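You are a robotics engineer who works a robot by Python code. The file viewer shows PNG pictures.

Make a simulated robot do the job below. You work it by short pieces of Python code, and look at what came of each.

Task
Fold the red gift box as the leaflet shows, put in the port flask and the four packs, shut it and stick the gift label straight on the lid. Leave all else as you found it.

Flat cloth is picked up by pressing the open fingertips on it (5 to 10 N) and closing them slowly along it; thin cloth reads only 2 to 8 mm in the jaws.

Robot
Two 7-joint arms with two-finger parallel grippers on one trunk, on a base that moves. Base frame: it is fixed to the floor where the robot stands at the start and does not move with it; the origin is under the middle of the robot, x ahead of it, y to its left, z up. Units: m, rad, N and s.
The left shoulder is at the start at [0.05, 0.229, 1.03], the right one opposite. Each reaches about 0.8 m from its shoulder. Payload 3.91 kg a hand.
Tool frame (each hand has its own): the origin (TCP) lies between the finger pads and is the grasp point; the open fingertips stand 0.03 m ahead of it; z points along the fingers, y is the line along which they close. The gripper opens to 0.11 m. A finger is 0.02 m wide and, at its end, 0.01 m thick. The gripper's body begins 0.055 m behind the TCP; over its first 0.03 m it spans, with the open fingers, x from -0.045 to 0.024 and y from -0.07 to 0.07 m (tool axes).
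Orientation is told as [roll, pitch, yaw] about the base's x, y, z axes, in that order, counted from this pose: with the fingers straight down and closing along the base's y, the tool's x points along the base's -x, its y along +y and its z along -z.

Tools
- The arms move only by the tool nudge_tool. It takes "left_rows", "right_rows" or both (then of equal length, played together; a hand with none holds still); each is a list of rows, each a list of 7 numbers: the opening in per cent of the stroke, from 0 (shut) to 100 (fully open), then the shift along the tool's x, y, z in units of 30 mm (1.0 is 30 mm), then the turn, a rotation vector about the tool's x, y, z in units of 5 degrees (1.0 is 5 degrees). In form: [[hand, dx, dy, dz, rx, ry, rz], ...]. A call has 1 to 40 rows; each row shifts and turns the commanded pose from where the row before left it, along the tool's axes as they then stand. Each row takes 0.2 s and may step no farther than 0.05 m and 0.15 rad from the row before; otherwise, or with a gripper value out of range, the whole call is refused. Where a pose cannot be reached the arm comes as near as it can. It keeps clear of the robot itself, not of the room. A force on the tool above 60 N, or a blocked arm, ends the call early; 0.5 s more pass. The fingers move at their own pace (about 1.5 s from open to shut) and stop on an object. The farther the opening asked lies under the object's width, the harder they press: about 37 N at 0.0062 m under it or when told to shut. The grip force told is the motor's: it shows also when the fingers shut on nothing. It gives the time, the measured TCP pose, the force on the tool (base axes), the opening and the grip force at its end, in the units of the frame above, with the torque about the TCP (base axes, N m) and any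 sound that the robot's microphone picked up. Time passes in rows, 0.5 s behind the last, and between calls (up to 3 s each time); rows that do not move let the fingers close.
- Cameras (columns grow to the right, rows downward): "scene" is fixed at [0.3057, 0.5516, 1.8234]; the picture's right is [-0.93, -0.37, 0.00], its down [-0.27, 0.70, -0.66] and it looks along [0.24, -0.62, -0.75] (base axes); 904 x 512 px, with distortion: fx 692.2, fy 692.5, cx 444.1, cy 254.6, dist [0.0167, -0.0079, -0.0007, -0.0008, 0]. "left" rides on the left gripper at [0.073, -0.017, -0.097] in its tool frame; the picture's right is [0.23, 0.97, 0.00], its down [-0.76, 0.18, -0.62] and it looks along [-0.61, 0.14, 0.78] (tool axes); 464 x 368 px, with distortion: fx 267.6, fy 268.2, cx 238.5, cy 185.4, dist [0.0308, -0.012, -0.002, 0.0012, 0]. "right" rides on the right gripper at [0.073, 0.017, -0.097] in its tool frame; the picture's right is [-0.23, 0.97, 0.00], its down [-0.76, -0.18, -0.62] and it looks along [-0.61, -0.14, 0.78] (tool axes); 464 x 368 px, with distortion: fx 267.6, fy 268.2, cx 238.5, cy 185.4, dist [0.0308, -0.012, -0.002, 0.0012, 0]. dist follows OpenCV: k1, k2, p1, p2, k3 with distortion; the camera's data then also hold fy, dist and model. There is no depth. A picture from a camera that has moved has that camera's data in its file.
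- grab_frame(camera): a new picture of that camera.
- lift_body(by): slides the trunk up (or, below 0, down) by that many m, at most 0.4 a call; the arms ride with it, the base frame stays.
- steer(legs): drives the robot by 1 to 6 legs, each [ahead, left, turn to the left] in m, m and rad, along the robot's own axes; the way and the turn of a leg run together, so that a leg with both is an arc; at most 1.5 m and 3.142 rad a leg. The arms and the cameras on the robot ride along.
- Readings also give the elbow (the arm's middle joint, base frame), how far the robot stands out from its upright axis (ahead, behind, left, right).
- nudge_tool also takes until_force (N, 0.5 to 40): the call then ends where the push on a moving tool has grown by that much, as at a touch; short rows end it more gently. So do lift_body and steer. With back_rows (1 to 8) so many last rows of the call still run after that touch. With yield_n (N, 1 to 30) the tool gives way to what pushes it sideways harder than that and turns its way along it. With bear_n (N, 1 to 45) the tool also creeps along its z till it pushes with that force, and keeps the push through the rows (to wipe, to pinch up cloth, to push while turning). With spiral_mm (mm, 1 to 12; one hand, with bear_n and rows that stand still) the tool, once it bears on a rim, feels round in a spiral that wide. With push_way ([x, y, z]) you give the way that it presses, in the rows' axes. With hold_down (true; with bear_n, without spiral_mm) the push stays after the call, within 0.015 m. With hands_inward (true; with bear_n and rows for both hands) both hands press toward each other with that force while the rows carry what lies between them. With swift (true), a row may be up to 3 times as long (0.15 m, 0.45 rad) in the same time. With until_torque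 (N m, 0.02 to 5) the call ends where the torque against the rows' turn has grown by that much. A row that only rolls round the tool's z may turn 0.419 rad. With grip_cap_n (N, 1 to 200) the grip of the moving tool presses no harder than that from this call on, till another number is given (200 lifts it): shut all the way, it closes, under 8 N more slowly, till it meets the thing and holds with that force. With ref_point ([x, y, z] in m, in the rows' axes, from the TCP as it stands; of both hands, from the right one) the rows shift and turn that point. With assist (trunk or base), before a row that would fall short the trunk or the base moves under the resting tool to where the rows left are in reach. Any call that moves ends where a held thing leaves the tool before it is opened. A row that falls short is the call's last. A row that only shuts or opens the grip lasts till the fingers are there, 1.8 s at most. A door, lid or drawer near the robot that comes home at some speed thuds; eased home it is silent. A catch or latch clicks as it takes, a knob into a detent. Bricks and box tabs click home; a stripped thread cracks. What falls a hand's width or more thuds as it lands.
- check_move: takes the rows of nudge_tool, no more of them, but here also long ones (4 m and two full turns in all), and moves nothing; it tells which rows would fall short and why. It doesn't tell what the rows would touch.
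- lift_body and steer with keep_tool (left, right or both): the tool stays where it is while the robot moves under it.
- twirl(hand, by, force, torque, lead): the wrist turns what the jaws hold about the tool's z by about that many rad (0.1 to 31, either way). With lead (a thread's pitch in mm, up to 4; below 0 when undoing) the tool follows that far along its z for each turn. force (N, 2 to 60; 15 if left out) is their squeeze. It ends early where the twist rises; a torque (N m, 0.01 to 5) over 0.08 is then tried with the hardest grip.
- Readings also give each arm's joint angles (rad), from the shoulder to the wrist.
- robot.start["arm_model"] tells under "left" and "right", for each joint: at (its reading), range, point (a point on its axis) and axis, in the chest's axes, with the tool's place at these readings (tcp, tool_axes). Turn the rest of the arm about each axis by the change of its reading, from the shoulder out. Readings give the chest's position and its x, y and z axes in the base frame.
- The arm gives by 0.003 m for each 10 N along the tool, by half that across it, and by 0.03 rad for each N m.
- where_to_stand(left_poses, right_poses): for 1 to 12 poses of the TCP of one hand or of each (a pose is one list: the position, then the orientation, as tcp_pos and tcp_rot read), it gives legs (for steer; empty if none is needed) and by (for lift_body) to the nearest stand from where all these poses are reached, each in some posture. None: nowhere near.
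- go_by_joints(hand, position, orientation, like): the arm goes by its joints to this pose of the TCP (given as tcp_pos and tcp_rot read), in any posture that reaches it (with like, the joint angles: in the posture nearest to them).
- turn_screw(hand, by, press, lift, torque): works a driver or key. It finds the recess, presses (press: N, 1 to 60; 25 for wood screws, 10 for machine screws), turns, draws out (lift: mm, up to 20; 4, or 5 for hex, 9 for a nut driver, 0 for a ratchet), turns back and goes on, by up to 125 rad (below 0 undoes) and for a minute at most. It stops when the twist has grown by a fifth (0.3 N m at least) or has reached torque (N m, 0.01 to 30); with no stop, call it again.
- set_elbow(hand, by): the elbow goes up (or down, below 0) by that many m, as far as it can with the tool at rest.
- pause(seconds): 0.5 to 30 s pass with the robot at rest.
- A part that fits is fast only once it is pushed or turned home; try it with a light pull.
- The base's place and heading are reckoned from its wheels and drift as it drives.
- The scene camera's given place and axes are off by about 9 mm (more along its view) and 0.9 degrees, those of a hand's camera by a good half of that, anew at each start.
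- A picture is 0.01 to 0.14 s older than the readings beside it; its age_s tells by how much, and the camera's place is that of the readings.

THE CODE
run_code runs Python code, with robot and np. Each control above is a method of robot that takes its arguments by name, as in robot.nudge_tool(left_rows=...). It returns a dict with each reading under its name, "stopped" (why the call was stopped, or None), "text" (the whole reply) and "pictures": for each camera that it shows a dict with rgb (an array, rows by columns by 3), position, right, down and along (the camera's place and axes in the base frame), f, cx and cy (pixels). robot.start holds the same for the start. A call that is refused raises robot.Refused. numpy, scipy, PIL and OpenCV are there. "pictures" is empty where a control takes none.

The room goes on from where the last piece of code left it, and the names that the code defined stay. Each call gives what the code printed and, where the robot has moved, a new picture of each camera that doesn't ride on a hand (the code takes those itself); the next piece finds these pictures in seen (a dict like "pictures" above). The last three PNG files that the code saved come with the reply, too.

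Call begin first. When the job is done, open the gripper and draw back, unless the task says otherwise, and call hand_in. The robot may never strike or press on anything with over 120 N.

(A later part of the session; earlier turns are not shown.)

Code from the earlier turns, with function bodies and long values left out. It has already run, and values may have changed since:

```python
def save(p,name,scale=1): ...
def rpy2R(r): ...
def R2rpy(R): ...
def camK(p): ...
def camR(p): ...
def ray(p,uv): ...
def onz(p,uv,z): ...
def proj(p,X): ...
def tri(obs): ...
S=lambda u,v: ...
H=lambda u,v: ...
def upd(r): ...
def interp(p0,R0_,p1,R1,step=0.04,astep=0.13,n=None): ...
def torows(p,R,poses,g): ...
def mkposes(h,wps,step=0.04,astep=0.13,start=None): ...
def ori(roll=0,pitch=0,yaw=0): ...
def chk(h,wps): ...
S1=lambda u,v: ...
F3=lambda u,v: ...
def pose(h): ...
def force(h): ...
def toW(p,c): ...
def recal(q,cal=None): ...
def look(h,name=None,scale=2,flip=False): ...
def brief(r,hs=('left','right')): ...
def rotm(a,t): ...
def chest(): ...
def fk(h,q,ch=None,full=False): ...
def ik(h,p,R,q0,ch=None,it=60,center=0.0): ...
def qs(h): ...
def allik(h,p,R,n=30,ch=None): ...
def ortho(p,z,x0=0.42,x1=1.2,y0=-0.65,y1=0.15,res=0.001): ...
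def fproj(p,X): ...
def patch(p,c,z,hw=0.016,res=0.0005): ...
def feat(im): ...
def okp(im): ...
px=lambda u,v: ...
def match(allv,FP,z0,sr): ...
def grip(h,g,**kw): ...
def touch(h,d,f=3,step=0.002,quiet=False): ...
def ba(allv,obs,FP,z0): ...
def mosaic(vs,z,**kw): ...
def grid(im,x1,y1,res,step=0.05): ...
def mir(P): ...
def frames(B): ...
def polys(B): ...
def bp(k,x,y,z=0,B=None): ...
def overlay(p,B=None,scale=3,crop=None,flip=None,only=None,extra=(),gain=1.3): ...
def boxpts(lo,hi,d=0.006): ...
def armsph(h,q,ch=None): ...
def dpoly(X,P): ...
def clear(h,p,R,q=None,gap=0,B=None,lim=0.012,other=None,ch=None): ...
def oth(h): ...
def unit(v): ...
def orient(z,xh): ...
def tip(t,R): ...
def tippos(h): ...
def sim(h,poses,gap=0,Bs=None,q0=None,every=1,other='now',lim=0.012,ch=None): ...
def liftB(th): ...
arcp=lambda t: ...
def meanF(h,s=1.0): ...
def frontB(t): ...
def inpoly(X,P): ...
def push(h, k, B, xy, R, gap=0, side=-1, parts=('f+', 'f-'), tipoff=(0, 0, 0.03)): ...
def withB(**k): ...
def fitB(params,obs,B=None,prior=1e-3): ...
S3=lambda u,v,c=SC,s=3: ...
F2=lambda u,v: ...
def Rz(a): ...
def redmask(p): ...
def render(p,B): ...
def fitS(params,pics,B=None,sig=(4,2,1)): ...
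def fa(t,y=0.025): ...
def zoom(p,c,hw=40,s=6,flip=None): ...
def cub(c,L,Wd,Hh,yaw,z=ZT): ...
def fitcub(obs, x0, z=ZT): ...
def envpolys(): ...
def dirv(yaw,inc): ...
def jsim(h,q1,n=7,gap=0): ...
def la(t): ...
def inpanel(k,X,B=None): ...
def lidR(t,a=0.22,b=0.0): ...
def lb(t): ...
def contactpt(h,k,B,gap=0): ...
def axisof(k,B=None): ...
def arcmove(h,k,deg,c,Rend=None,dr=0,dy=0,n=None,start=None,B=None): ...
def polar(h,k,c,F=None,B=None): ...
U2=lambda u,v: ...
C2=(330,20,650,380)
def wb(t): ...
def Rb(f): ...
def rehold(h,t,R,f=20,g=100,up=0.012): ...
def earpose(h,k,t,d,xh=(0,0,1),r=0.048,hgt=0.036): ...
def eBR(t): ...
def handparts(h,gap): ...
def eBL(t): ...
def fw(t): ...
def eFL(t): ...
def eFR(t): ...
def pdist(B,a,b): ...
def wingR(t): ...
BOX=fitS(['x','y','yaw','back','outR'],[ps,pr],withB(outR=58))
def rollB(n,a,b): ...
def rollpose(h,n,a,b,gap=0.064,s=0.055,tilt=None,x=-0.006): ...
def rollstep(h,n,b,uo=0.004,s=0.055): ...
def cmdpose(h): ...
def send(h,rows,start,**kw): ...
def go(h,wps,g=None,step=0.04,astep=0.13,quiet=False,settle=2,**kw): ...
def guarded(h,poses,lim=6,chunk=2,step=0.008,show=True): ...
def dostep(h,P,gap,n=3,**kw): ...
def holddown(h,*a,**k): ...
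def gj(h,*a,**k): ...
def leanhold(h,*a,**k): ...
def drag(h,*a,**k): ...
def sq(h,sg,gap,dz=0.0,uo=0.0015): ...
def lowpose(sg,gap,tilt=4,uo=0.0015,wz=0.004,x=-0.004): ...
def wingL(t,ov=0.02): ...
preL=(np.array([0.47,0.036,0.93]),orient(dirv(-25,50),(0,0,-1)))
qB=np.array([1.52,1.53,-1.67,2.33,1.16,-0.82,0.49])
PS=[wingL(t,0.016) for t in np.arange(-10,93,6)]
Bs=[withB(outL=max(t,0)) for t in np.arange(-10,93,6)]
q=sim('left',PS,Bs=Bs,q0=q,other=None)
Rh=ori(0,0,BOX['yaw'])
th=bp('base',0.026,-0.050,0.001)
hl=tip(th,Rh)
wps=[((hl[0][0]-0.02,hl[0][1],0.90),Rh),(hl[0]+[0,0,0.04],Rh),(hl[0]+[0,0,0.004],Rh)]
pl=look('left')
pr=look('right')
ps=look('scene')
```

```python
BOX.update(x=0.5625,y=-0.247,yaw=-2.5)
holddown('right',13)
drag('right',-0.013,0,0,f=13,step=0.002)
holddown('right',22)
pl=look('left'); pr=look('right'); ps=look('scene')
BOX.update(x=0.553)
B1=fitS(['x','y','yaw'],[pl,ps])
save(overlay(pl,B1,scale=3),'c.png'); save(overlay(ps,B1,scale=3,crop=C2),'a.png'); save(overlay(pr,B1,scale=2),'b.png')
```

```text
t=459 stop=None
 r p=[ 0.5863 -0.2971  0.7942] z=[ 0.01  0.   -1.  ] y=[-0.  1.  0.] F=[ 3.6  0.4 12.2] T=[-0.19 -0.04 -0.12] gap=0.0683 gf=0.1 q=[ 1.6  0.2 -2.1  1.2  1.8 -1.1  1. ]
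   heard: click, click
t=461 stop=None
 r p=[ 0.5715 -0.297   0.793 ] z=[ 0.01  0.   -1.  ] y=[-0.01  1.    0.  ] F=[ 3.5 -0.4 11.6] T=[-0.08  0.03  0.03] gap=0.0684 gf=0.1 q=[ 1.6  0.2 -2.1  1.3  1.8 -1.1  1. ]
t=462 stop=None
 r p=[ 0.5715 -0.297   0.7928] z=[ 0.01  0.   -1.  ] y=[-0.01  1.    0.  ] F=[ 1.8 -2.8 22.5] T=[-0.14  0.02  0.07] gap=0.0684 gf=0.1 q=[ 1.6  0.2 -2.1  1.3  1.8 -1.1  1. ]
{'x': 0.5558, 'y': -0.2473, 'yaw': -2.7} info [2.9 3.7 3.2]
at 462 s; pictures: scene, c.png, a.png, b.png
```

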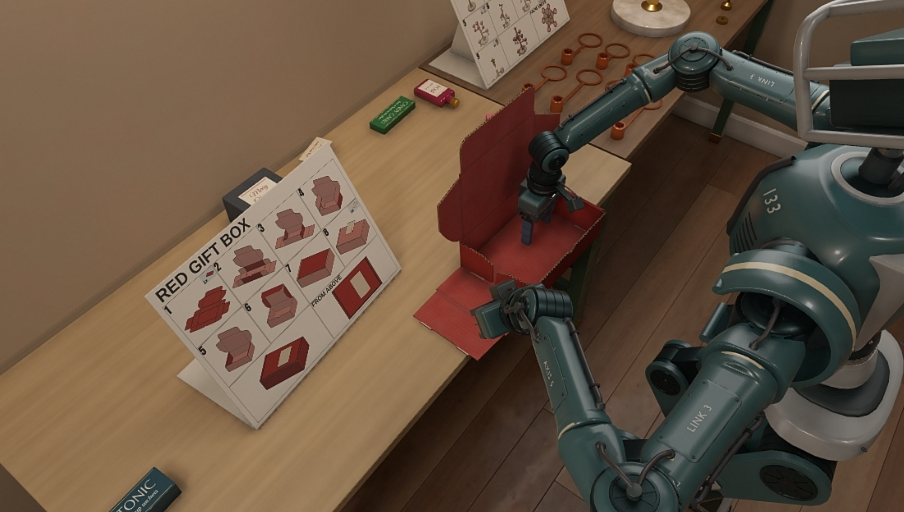

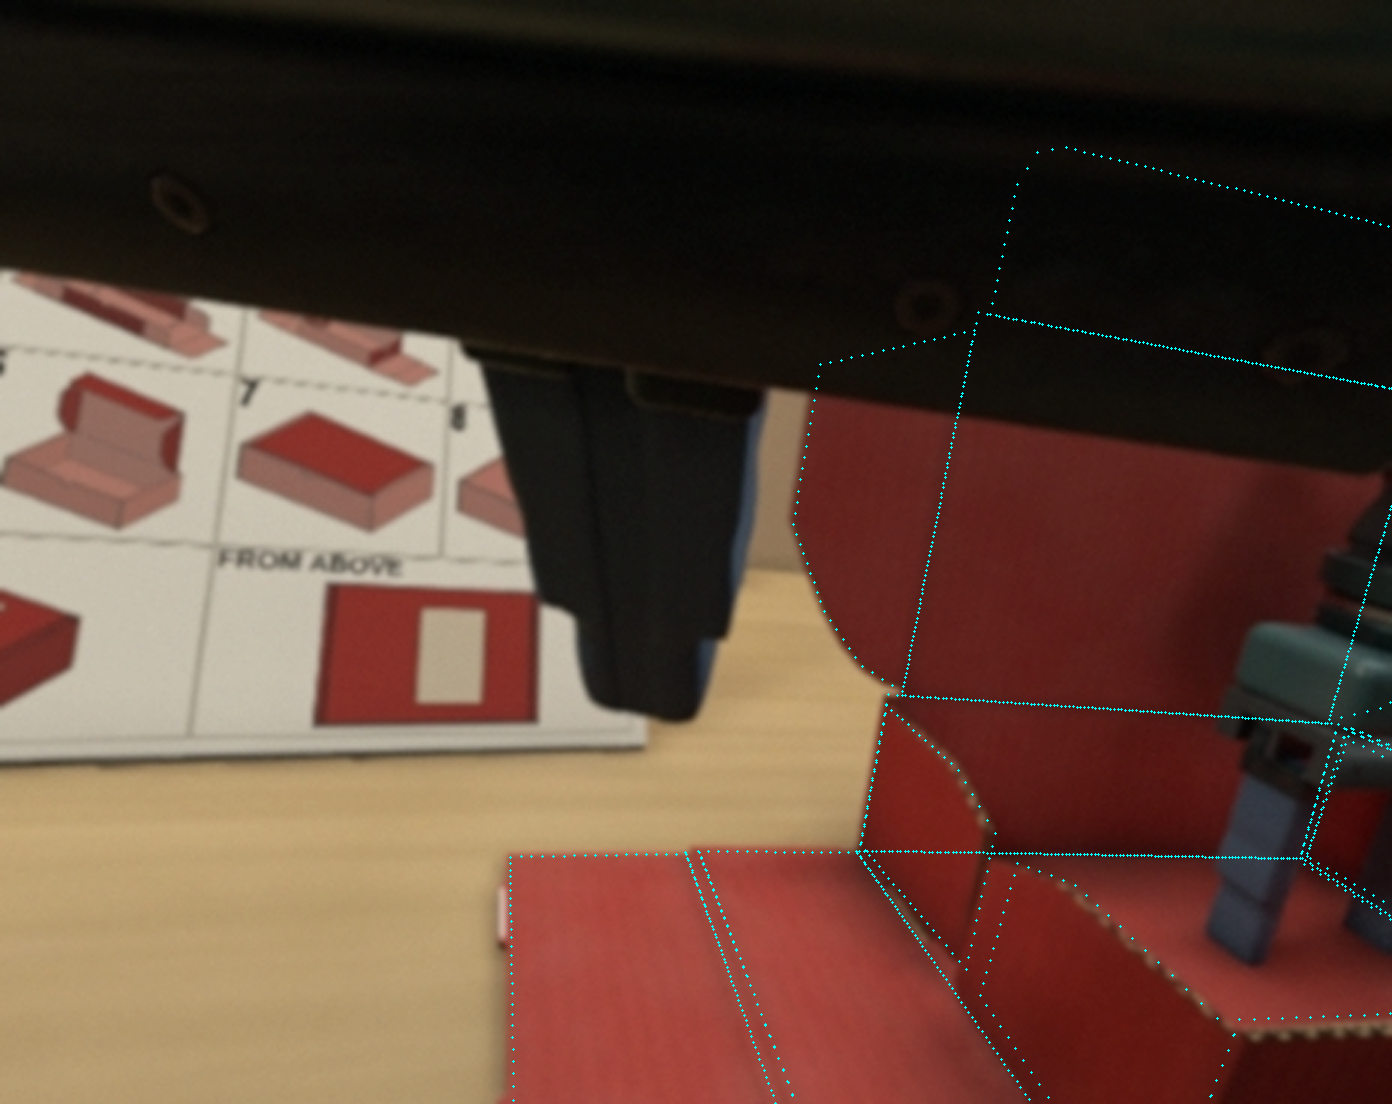

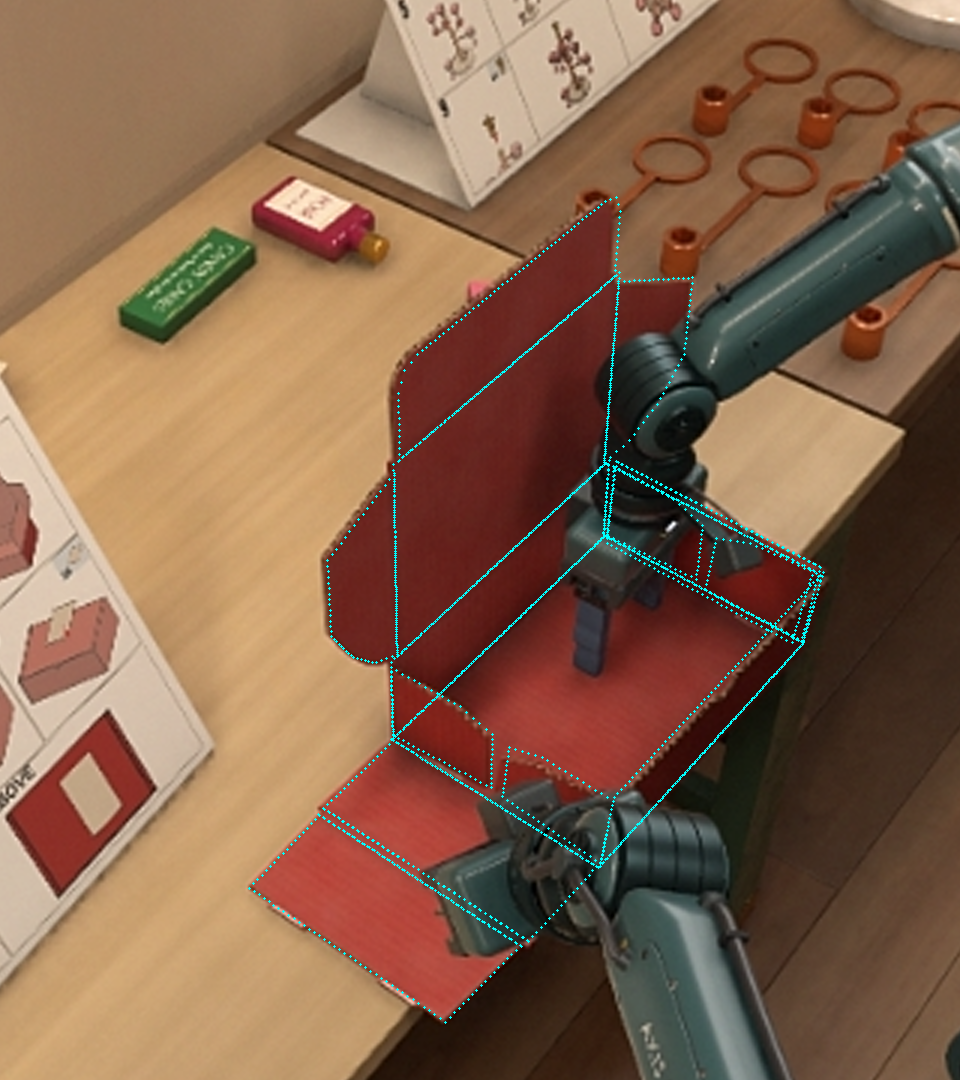

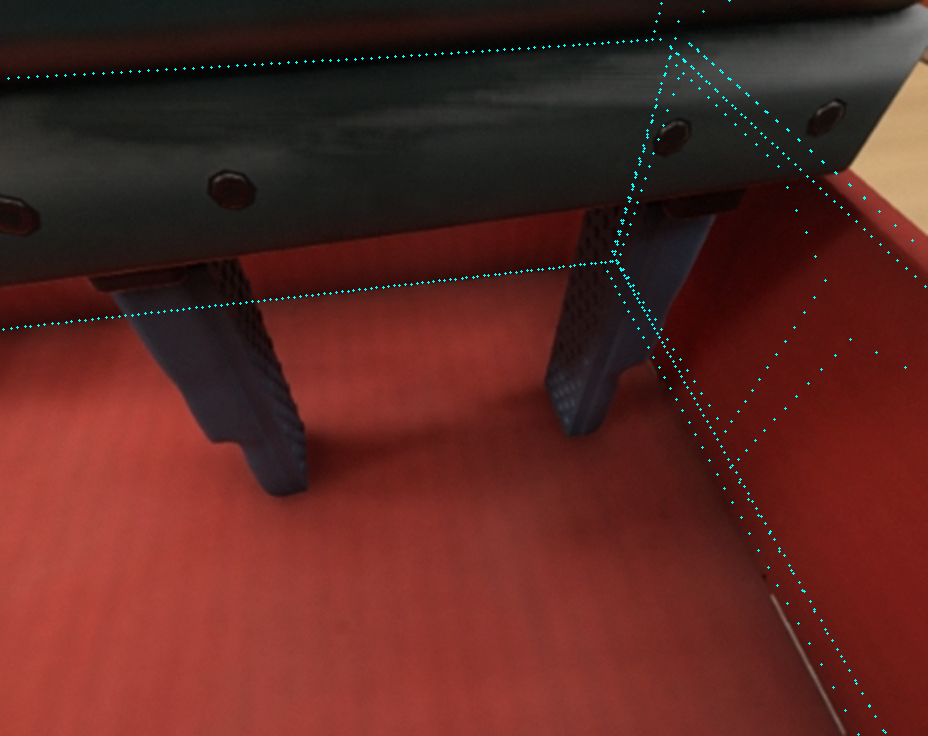

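```python
BOX.update(B1); BOX.update(front=86.5,eFL=89,eBL=90)
PS=[wingL(t,0.019) for t in np.arange(-10,93,6)]
Bs=[withB(outL=max(t,0)) for t in np.arange(-10,93,6)]
q=sim('left',PS[:6],Bs=Bs,q0=qs('left'))
go('left',[(PS[0][0]+[-0.045,0,0.03],PS[0][1]),(PS[0][0]+[-0.04,0,0.0],PS[0][1])],step=0.03)
guarded('left',[PS[0]],lim=4)
pl=look('left'); save(overlay(pl,BOX,scale=2),'c.png'); ps=look('scene');save(overlay(ps,BOX,scale=3,crop=C2),'a.png')
```

```text
0 [ 0.475 -0.049  0.74 ]  j4 0.58 {'f+:outL': 11, 'f+:spL': 10, 'f+:inL': 11}
1 [ 0.475 -0.046  0.747]  j4 0.56 {'f+:outL': 5, 'f+:spL': 4, 'f+:inL': 4, 'f-:outL': 5, 'f-:spL': 8}
2 [ 0.476 -0.044  0.755]  j4 0.54 {'f+:outL': 1, 'f+:spL': 1, 'f+:inL': 0, 'f+:table': 7, 'f-:outL': 1, 'f-:spL': 5, 'f-:inL': 10, 'f-:table': 10}
3 [ 0.476 -0.042  0.763]  j4 0.52 {'f+:outL': 1, 'f+:spL': 2, 'f+:inL': 1, 'f+:table': 2, 'f-:outL': 1, 'f-:spL': 2, 'f-:inL': 8, 'f-:table': 7}
4 [ 0.476 -0.041  0.769]  j4 0.51 {'f+:outL': 2, 'f+:spL': 2, 'f+:inL': 3, 'f+:table': 5, 'f-:outL': 1, 'f-:spL': 2, 'f-:inL': 6, 'f-:table': 9}
5 [ 0.477 -0.04   0.777]  j4 0.49 {'f+:outL': 4, 'f+:spL': 3, 'f+:inL': 5, 'f+:table': 7, 'f-:outL': 1, 'f-:spL': 3, 'f-:inL': 5, 'f-:table': 11}
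t=465 stop=None
 l p=[ 0.4349 -0.0499  0.741 ] z=[ 0.84 -0.39 -0.38] y=[0.42 0.91 0.  ] F=[-0.8 -0.9 -1.1] T=[ 0.03 -0.01  0.01] gap=0.0003 gf=29.2 q=[ 0.7  1.1 -1.8  2.  -1.  -0.8  2.1]
[[-1.1, 0.0, 0.2], [0.3, 0.6, 0.2], [0.3, 0.4, -0.1]]
at 467 s; pictures: scene, c.png, a.png
```

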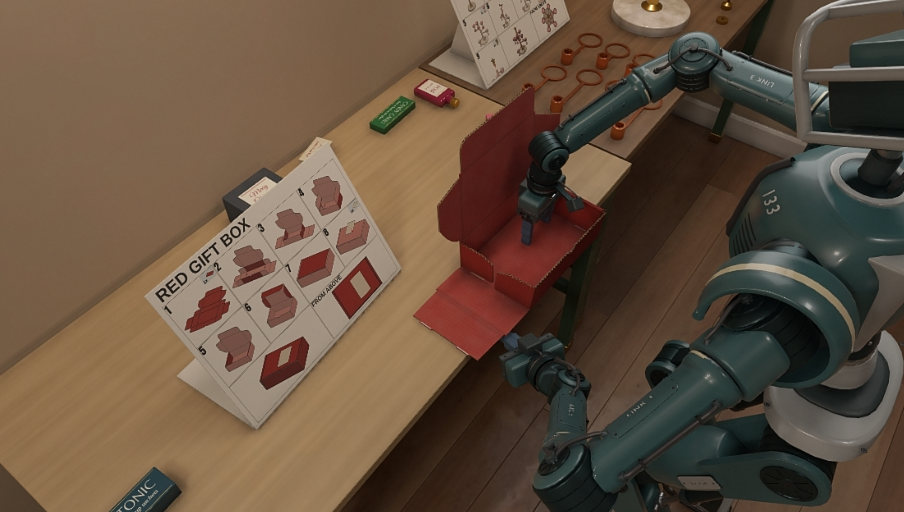

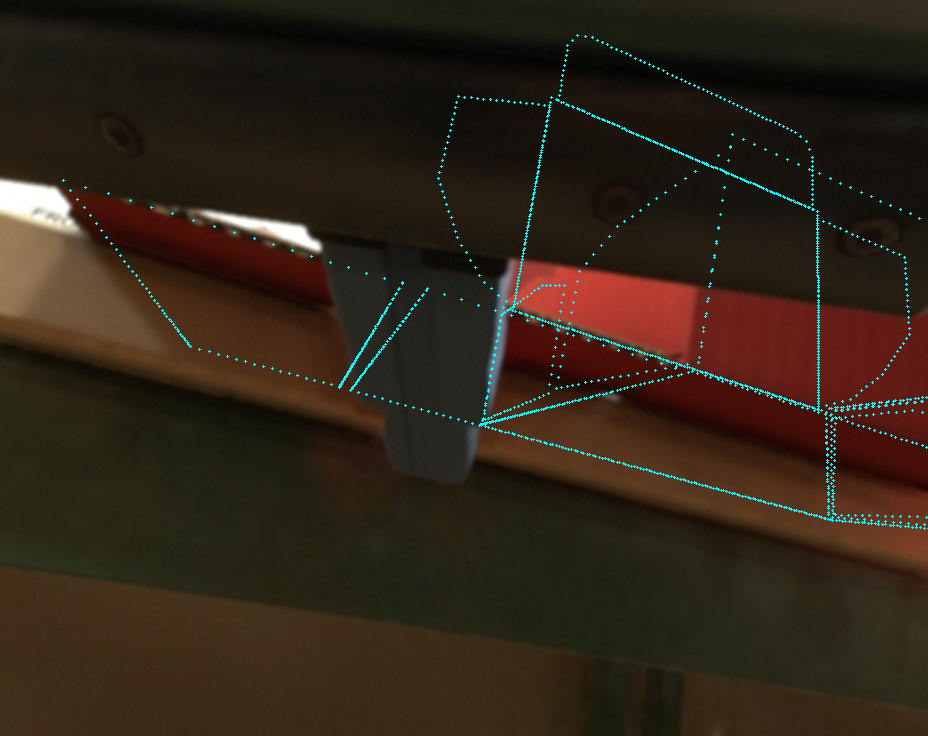

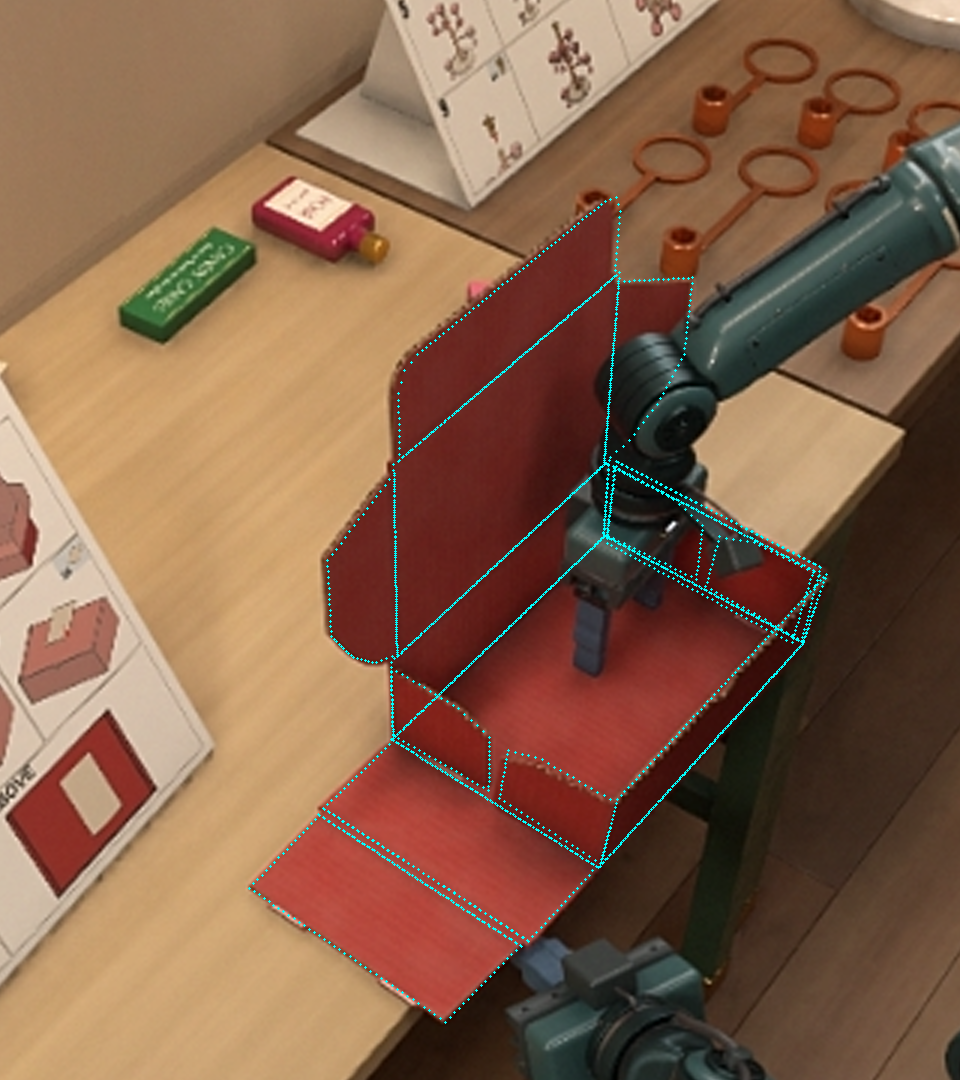

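```python
ok=guarded('left',[wingL(t,0.017) for t in (-4,2,8,14)]+[wingL(t,0.019) for t in np.arange(20,57,6)],lim=7)
brief(upd(robot.pause(seconds=0.5)))
B1=withB(outL=56)
pl=look('left'); save(overlay(pl,B1,scale=2),'c.png'); ps=look('scene');save(overlay(ps,B1,scale=3,crop=C2),'a.png')
```

```text
[[0.4, -0.6, 0.2], [0.2, 1.3, -0.5], [-1.0, 0.6, -1.6], [-2.4, -0.8, -3.4], [-1.1, 0.5, -2.7], [0.0, 0.0, -3.5], [-0.2, 0.6, -2.5]]
t=473 stop=None
 l p=[ 0.4762 -0.0542  0.8135] z=[ 0.75 -0.54 -0.38] y=[0.58 0.81 0.  ] F=[-0.2  1.2 -2.5] T=[0.09 0.09 0.03] gap=0.0003 gf=28.6 q=[ 0.9  1.2 -1.7  2.1 -0.8 -0.4  2. ]
 r p=[ 0.5717 -0.2967  0.7928] z=[ 0.01  0.   -1.  ] y=[-0.  1.  0.] F=[ 1.7 -1.1 21.7] T=[-0.16 -0.   -0.02] gap=0.0683 gf=0.0 q=[ 1.6  0.2 -2.1  1.3  1.8 -1.1  1. ]
at 473 s; pictures: scene, c.png, a.png
```

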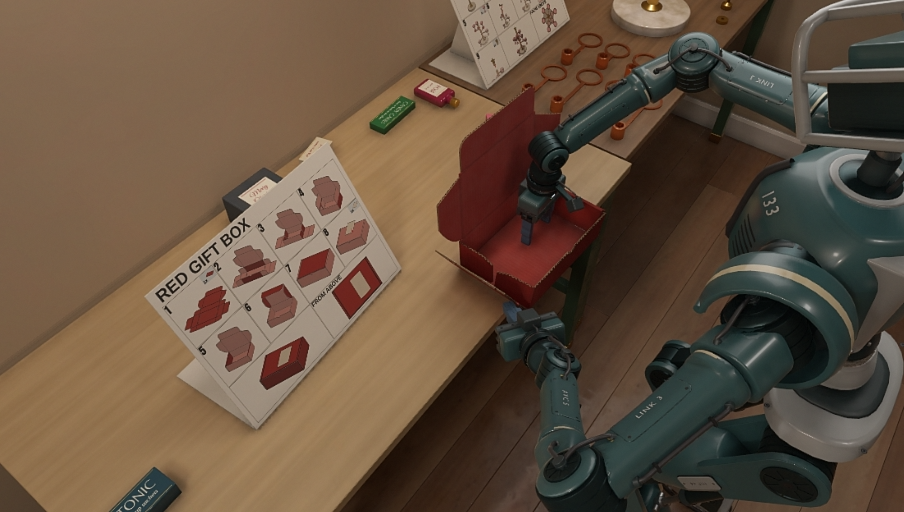

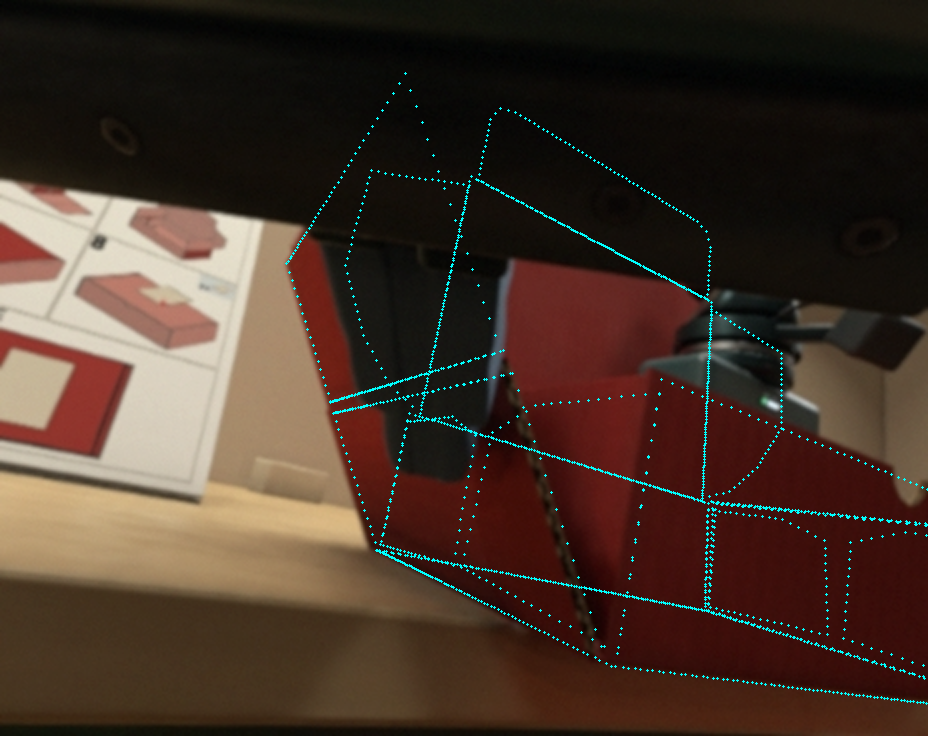

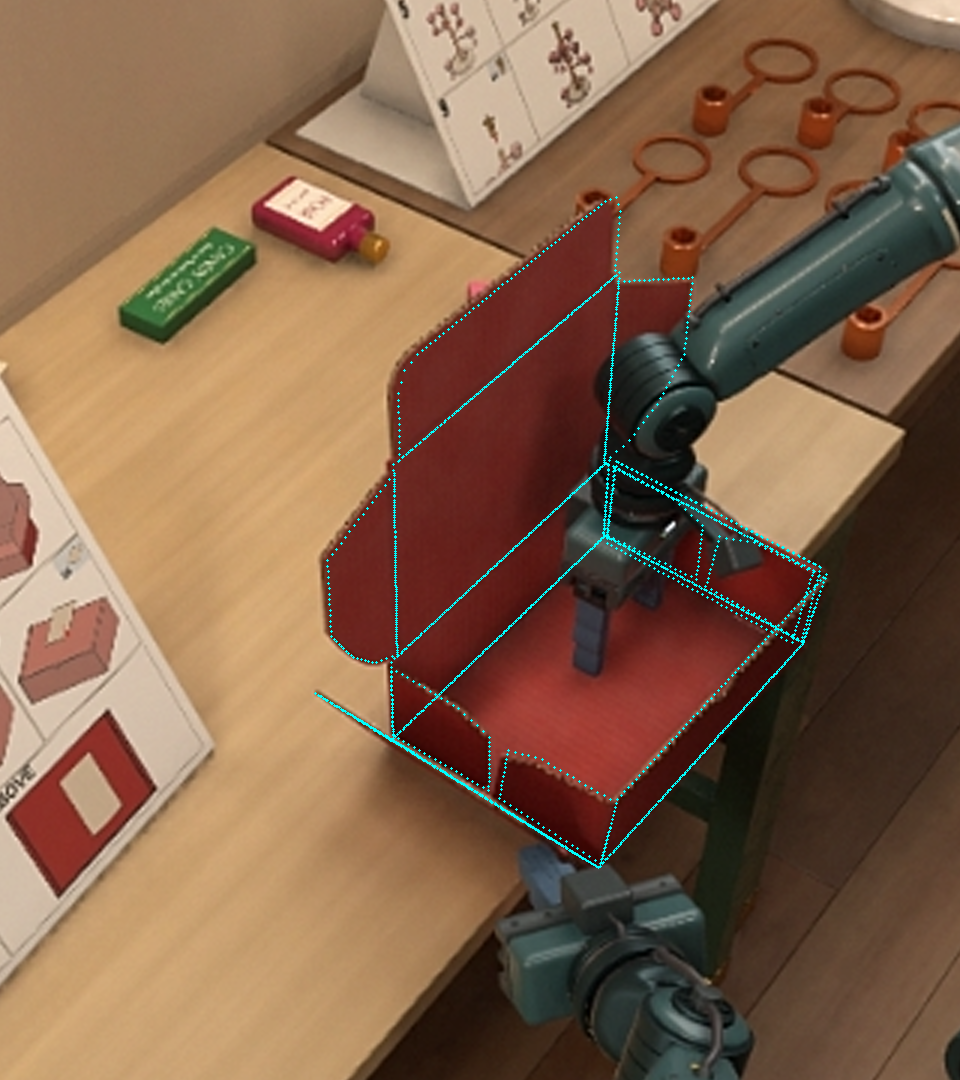

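```python
ok=guarded('left',[wingL(t,0.019) for t in (62,68,74,80,84,87,90,92)],lim=7,chunk=1)
brief(upd(robot.pause(seconds=0.5)))
B1=withB(outL=90)
pl=look('left'); save(overlay(pl,B1,scale=2),'c.png'); ps=look('scene');save(overlay(ps,B1,scale=3,crop=C2),'a.png')
```

```text
GUARD at row 8 of 8
t=478 stop=None
 l p=[ 0.4768 -0.0849  0.8328] z=[ 0.69 -0.62 -0.38] y=[0.67 0.74 0.  ] F=[-3.6  8.4 -1.3] T=[0.08 0.04 0.05] gap=0.0003 gf=29.1 q=[ 1.   1.2 -1.8  2.1 -0.7 -0.3  1.8]
[[0.3, 1.8, -1.4], [-1.2, 1.7, -2.6], [-0.6, 1.4, -2.8], [0.5, 1.0, -1.8], [1.0, 1.9, -0.7], [-0.2, 1.4, -0.9], [-1.2, 4.4, -1.4], [-3.6, 8.4, -1.3]]
t=478 stop=None
 l p=[ 0.4767 -0.085   0.8328] z=[ 0.69 -0.62 -0.38] y=[0.67 0.74 0.  ] F=[-2.6  7.8 -1.5] T=[0.06 0.03 0.05] gap=0.0003 gf=28.8 q=[ 1.   1.2 -1.8  2.1 -0.7 -0.3  1.8]
 r p=[ 0.5716 -0.2967  0.7928] z=[ 0.01  0.   -1.  ] y=[-0.  1.  0.] F=[ 2.6 -2.5 21.6] T=[-0.15  0.01  0.02] gap=0.0684 gf=0.0 q=[ 1.6  0.2 -2.1  1.3  1.8 -1.1  1. ]
at 478 s; pictures: scene, c.png, a.png
```

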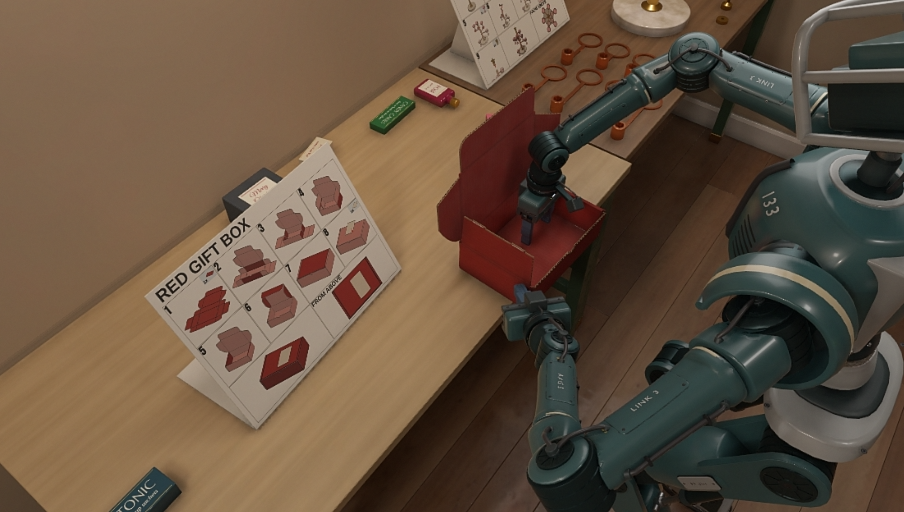

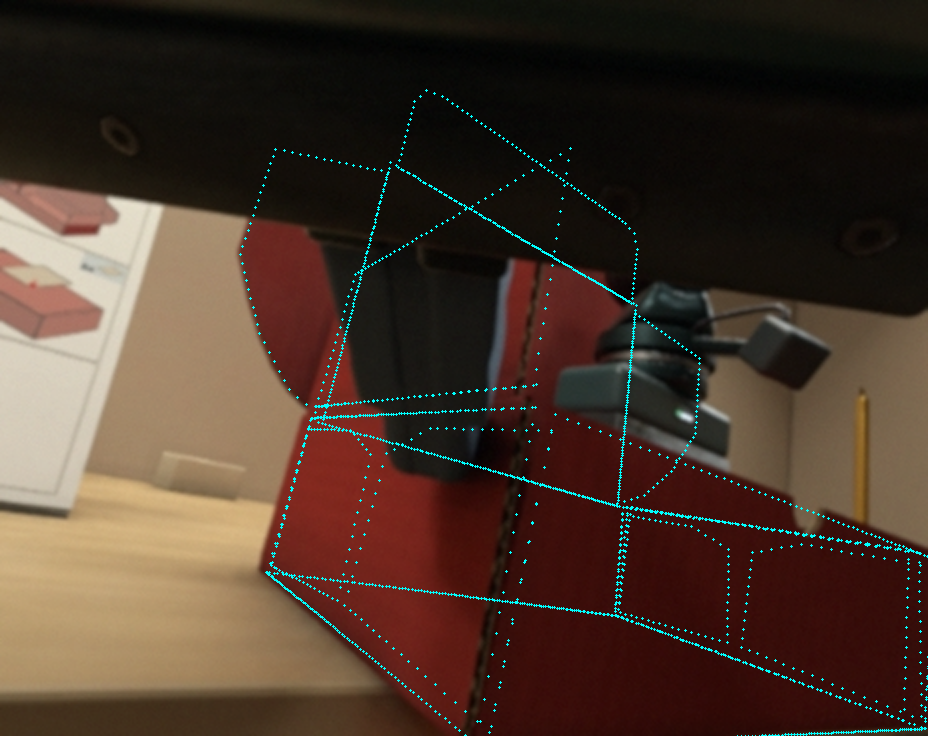

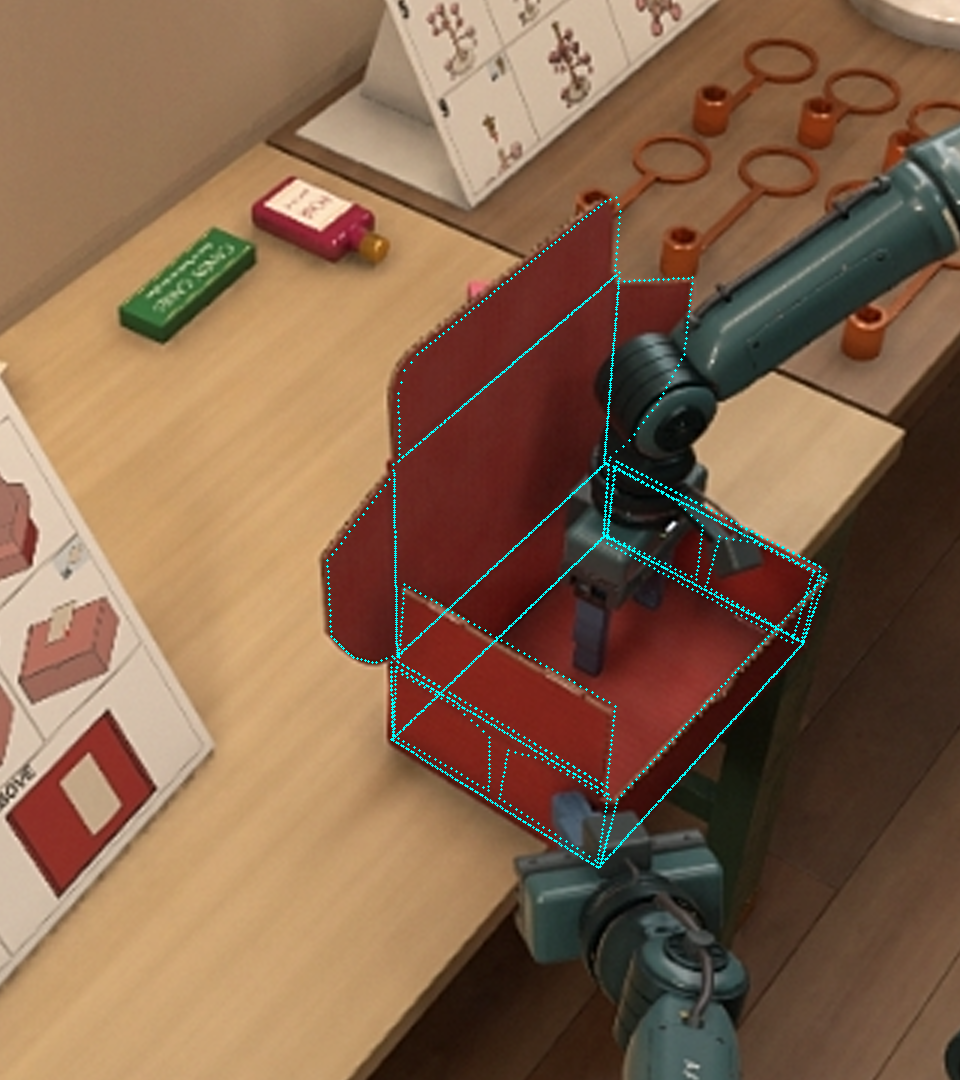

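```python
BOX['y']+=0.0015
go('left',[wingL(t,0.019) for t in (85,75,65,55,48)],quiet=True)
p,R=pose('left')
go('left',[(p+[-0.035,0.04,0.0],None),(p+[-0.04,0.07,0.08],None)],quiet=True)
ps=look('scene'); pl=look('left')
B1=fitS(['outL'],[ps,pl],withB(outL=62))
save(overlay(ps,B1,scale=3,crop=C2),'a.png'); save(overlay(pl,B1,scale=2),'c.png')
BOX['outL']=B1['outL']
SCH=[(50,0),(56,0),(63,0),(70,8),(77,16),(84,24),(89,32),(90,45),(90,60),(90,75),(90,90)]
RP=[rollpose('left','L',a,b) for a,b in SCH]
st=(RP[0][0]+[-0.02,0.04,0.03],RP[0][1])
q=sim('left',mkposes('left',[st,RP[0]]),gap=0.064)
q=sim('left',RP,gap=0.064,Bs=[rollB('L',a,b) for a,b in SCH],q0=q); print(q)
```

```text
{'outL': 58.3} info [4.5]
0 [0.445 0.026 0.888]  j4 0.22 {}
1 [0.456 0.03  0.889]  j4 0.25 {}
2 [0.467 0.034 0.89 ]  j4 0.30 {}
3 [0.478 0.038 0.891]  j4 0.36 {}
4 [0.489 0.042 0.892]  j4 0.44 {}
5 [0.499 0.046 0.893]  j1 0.36 {}
6 [0.51  0.05  0.895]  j1 0.28 {}
7 [0.521 0.054 0.896]  j1 0.21 {}
8 [0.532 0.058 0.897]  j1 0.14 {}
9 [0.542 0.062 0.898]  j1 0.06 {}
10 [0.552 0.042 0.883]  j1 0.03 {}
11 [0.562 0.022 0.868]  j1 0.03 {}
0 [0.562 0.022 0.868]  j1 0.03 {'f-:inL': 1}
1 [0.562 0.01  0.878]  j1 0.03 {'f-:inL': 1}
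2 [ 0.561 -0.006  0.888]  j1 0.03 {'f-:inL': 1}
3 [ 0.56  -0.03   0.905]  j2 0.08 {'f-:inL': 1}
4 [ 0.559 -0.057  0.916]  j2 0.04 {'f-:inL': 1}
5 [ 0.557 -0.085  0.923] ERR 0.019 j2 0.03 {'f-:inL': 1}
6 [ 0.556 -0.106  0.921] ERR 0.038 j2 0.03 {'f-:inL': 1}
7 [ 0.556 -0.12   0.913] ERR 0.049 j2 0.03 {'f-:inL': 1}
8 [ 0.555 -0.131  0.901] ERR 0.060 j2 0.03 {'f-:inL': 1}
9 [ 0.555 -0.138  0.887] ERR 0.069 j2 0.03 {'f-:inL': 1, 'other': 44}
10 [ 0.555 -0.141  0.871] ERR 0.077 j2 0.03 {'f+:outL': 11, 'f+:spL': 11, 'f-:inL': 1, 'other': 43}
[-1.1219  2.5356  0.8743  1.8253  1.8453 -0.9674  0.9716]
at 481 s; pictures: scene, a.png, c.png
```

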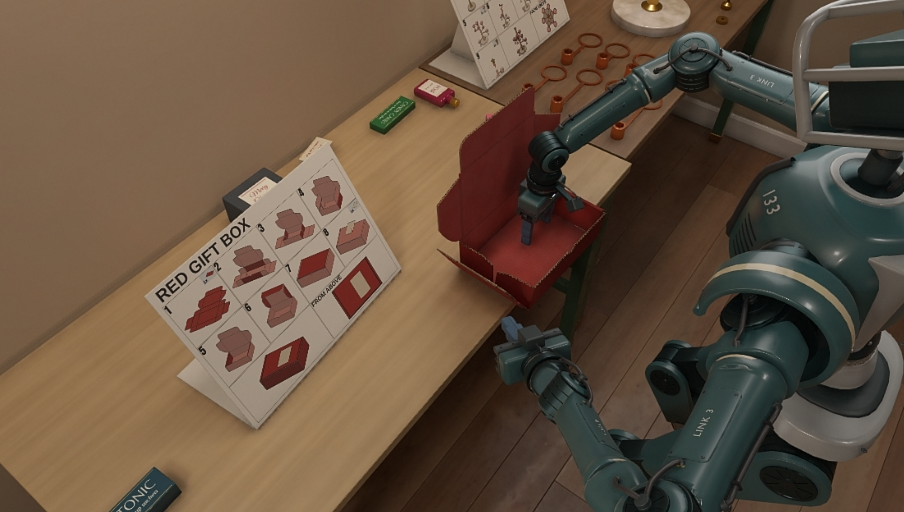

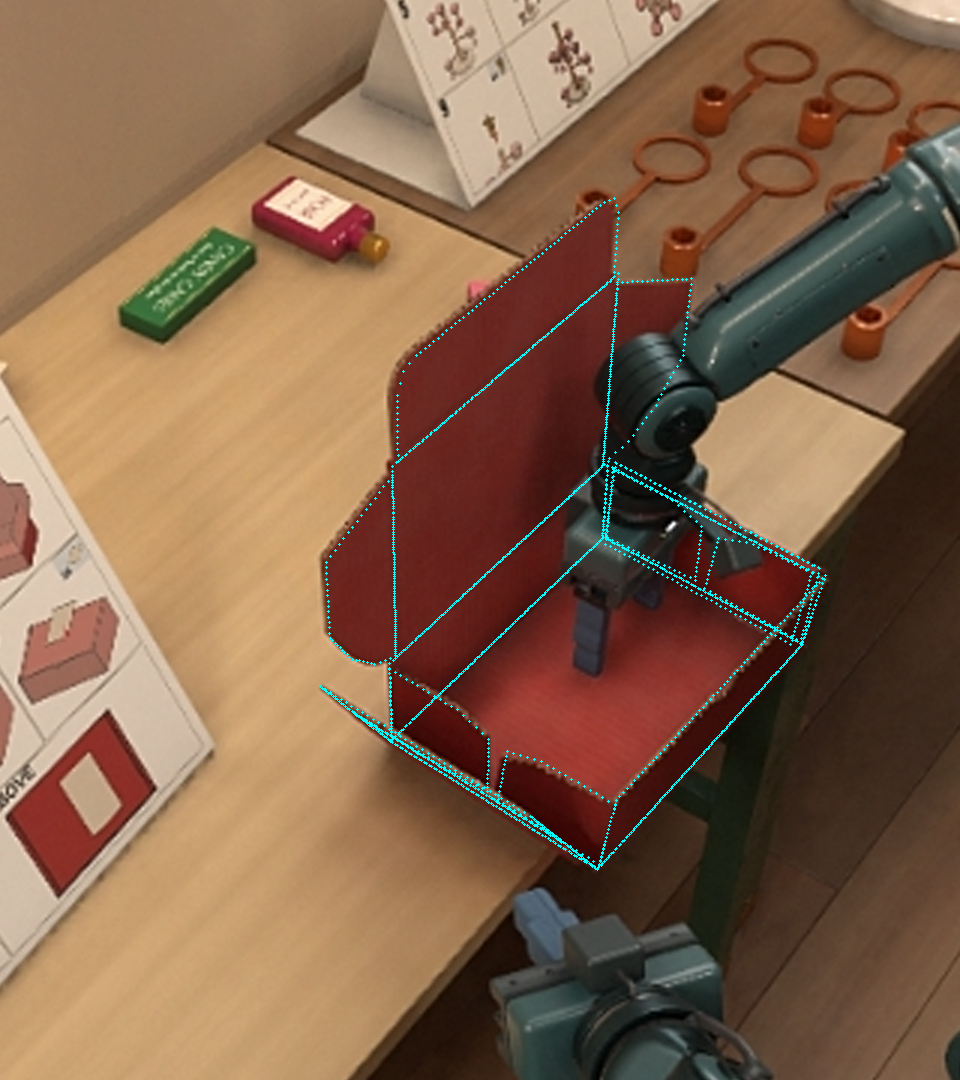

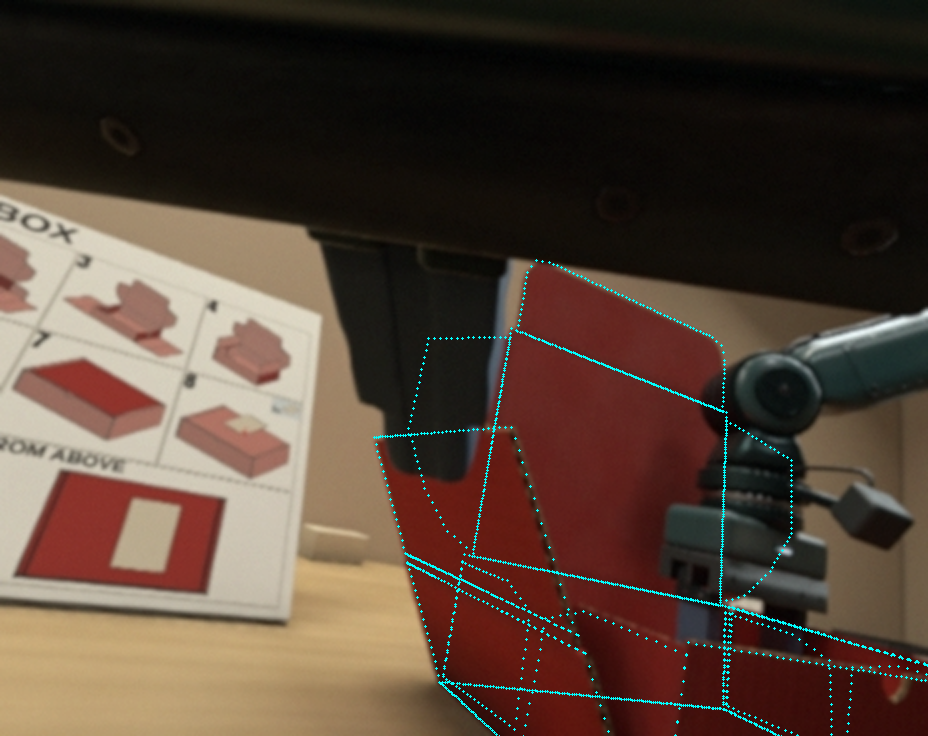

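```python
print(qs('left'))
q1,e=ik('left',st[0],st[1],np.array([1.9,1.0,-2.0,1.7,1.6,-1.2,1.3]),center=0.05); print(q1,e)
q=sim('left',[st]+RP,gap=0.064,Bs=[BOX]+[rollB('L',a,b) for a,b in SCH],q0=q1); print(q)
LP=[rollstep('left','L',b) for b in range(100,165,10)]
for (P,g),b in zip(LP,range(100,165,10)): q=sim('left',[P],gap=g,Bs=[rollB('L',90,b)],q0=q); print('   gap',round(g,4))
q=sim('left',[lowpose(-1,0.034)],gap=0.034,Bs=[rollB('L',90,160)],q0=q);q=sim('left',[lowpose(-1,0.01,0.5)],gap=0.01,Bs=[rollB('L',90,180)],q0=q); print(q)
jsim('left',q1)
```

```text
[ 0.815  1.644 -1.543  2.307 -1.176 -0.248  2.34 ]
[ 1.6258  1.0801 -1.8279  1.4822  2.1045 -1.2316  0.2082] 9.16179744895601e-06
0 [0.542 0.062 0.898]  j6 0.76 {}
1 [0.562 0.022 0.868]  j5 0.82 {'f-:inL': 1}
2 [0.562 0.01  0.878]  j6 0.81 {'f-:inL': 1}
3 [ 0.561 -0.006  0.888]  j6 0.79 {'f-:inL': 1}
4 [ 0.56  -0.03   0.905]  j6 0.73 {'f-:inL': 1}
5 [ 0.559 -0.057  0.916]  j6 0.66 {'f-:inL': 1}
6 [ 0.557 -0.085  0.923]  j6 0.57 {'f-:inL': 1}
7 [ 0.556 -0.106  0.921]  j6 0.53 {'f-:inL': 1}
8 [ 0.556 -0.12   0.913]  j6 0.54 {'f-:inL': 1}
9 [ 0.555 -0.131  0.901]  j6 0.56 {'f-:inL': 1}
10 [ 0.555 -0.138  0.887]  j6 0.57 {'f-:inL': 1, 'other': 44}
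11 [ 0.555 -0.141  0.871]  j6 0.59 {'f+:outL': 11, 'f+:spL': 11, 'f-:inL': 1, 'other': 43}
[ 1.5331  0.4762 -1.7101  1.5221  1.5458 -1.4139  0.998 ]
0 [ 0.555 -0.144  0.862]  j6 0.60 {'f+:eFL': 9, 'f+:outL': 4, 'f+:spL': 4, 'f+:inL': 9, 'f-:inL': 1, 'other': 40}
   gap 0.0581
0 [ 0.555 -0.143  0.853]  j6 0.61 {'f+:eFL': 4, 'f+:eBL': 7, 'f+:outL': 4, 'f+:spL': 4, 'f+:inL': 9, 'f-:inL': 1, 'other': 40}
   gap 0.0565
0 [ 0.555 -0.142  0.844]  j6 0.62 {'f+:eFL': 4, 'f+:eBL': 6, 'f+:outL': 4, 'f+:spL': 4, 'f+:inL': 9, 'f-:inL': 1, 'other': 36}
   gap 0.0536
0 [ 0.555 -0.14   0.836]  j6 0.62 {'f+:eFL': 4, 'f+:eBL': 6, 'f+:outL': 4, 'f+:spL': 4, 'f+:inL': 10, 'f-:inL': 1, 'other': 34}
   gap 0.0493
0 [ 0.555 -0.137  0.829]  j6 0.63 {'f+:eFL': 4, 'f+:eBL': 6, 'f+:outL': 4, 'f+:spL': 4, 'f+:inL': 10, 'f-:inL': 1, 'other': 35}
   gap 0.0437
0 [ 0.555 -0.134  0.822]  j6 0.63 {'f+:eFL': 4, 'f+:eBL': 6, 'f+:outL': 4, 'f+:spL': 4, 'f+:inL': 10, 'f-:inL': 1, 'other': 38}
   gap 0.0369
0 [ 0.555 -0.13   0.817]  j6 0.64 {'f+:eFL': 4, 'f+:eBL': 6, 'f+:outL': 4, 'f+:spL': 4, 'f+:inL': 10, 'f-:inL': 1, 'other': 42}
   gap 0.0291
0 [ 0.557 -0.133  0.796]  j6 0.71 {'f+:base': 4, 'f+:eFL': 2, 'f+:eBL': 3, 'f+:outL': 1, 'f+:spL': 6, 'f+:table': 4, 'f-:base': 6, 'f-:inL': 1, 'f-:table': 7, 'other': 43}
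0 [ 0.558 -0.123  0.795]  j6 0.67 {'f+:base': 4, 'f+:eFL': 2, 'f+:eBL': 3, 'f+:outL': 1, 'f+:spL': 2, 'f+:inL': 8, 'f+:table': 5, 'f-:base': 4, 'f-:eFL': 8, 'f-:eBL': 7, 'f-:outL': 8, 'f-:spL': 2, 'f-:inL': 2, 'f-:table': 5, 'other': 50}
[ 1.3392  0.4963 -1.6645  1.4506  1.3953 -1.3404  0.9309]
[0.434 0.023 0.886] {}
[0.501 0.081 0.883] {}
[0.542 0.14  0.864] {}
[0.557 0.175 0.838] {}
[0.553 0.17  0.822] {}
[0.545 0.127 0.837] {}
[0.542 0.062 0.898] {}
at 481 s; pictures: none, as the robot has not moved
```

```python
go('left',[(pose('left')[0]+[0.02,0.02,0.05],None)],g=58,quiet=True)
st2=(st[0]+[0,0.0,0.03],st[1])
gj('left',*st2,like=q1)
go('left',[st,RP[0]],step=0.02)
ps=look('scene'); pl=look('left')
save(overlay(ps,BOX,scale=3,crop=C2),'a.png'); save(overlay(pl,BOX,scale=2),'c.png')
```

```text
t=487 stop=None
 l p=[0.5422 0.0625 0.9274] z=[-0.02 -0.47 -0.88] y=[ 0.04  0.88 -0.47] F=[-0.7 -0.2  0.6] T=[ 0.02 -0.01  0.01] gap=0.0636 gf=0.1 q=[ 1.5  1.1 -1.6  1.5  2.  -1.3  0.3]
t=488 stop=None
 l p=[0.5643 0.0212 0.867 ] z=[-0.02 -0.47 -0.88] y=[ 0.05  0.88 -0.47] F=[0.1 0.8 0.6] T=[ 0.03 -0.02 -0.03] gap=0.0636 gf=0.2 q=[ 1.4  1.  -1.6  1.4  2.  -1.2  0.3]
at 488 s; pictures: scene, a.png, c.png
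```

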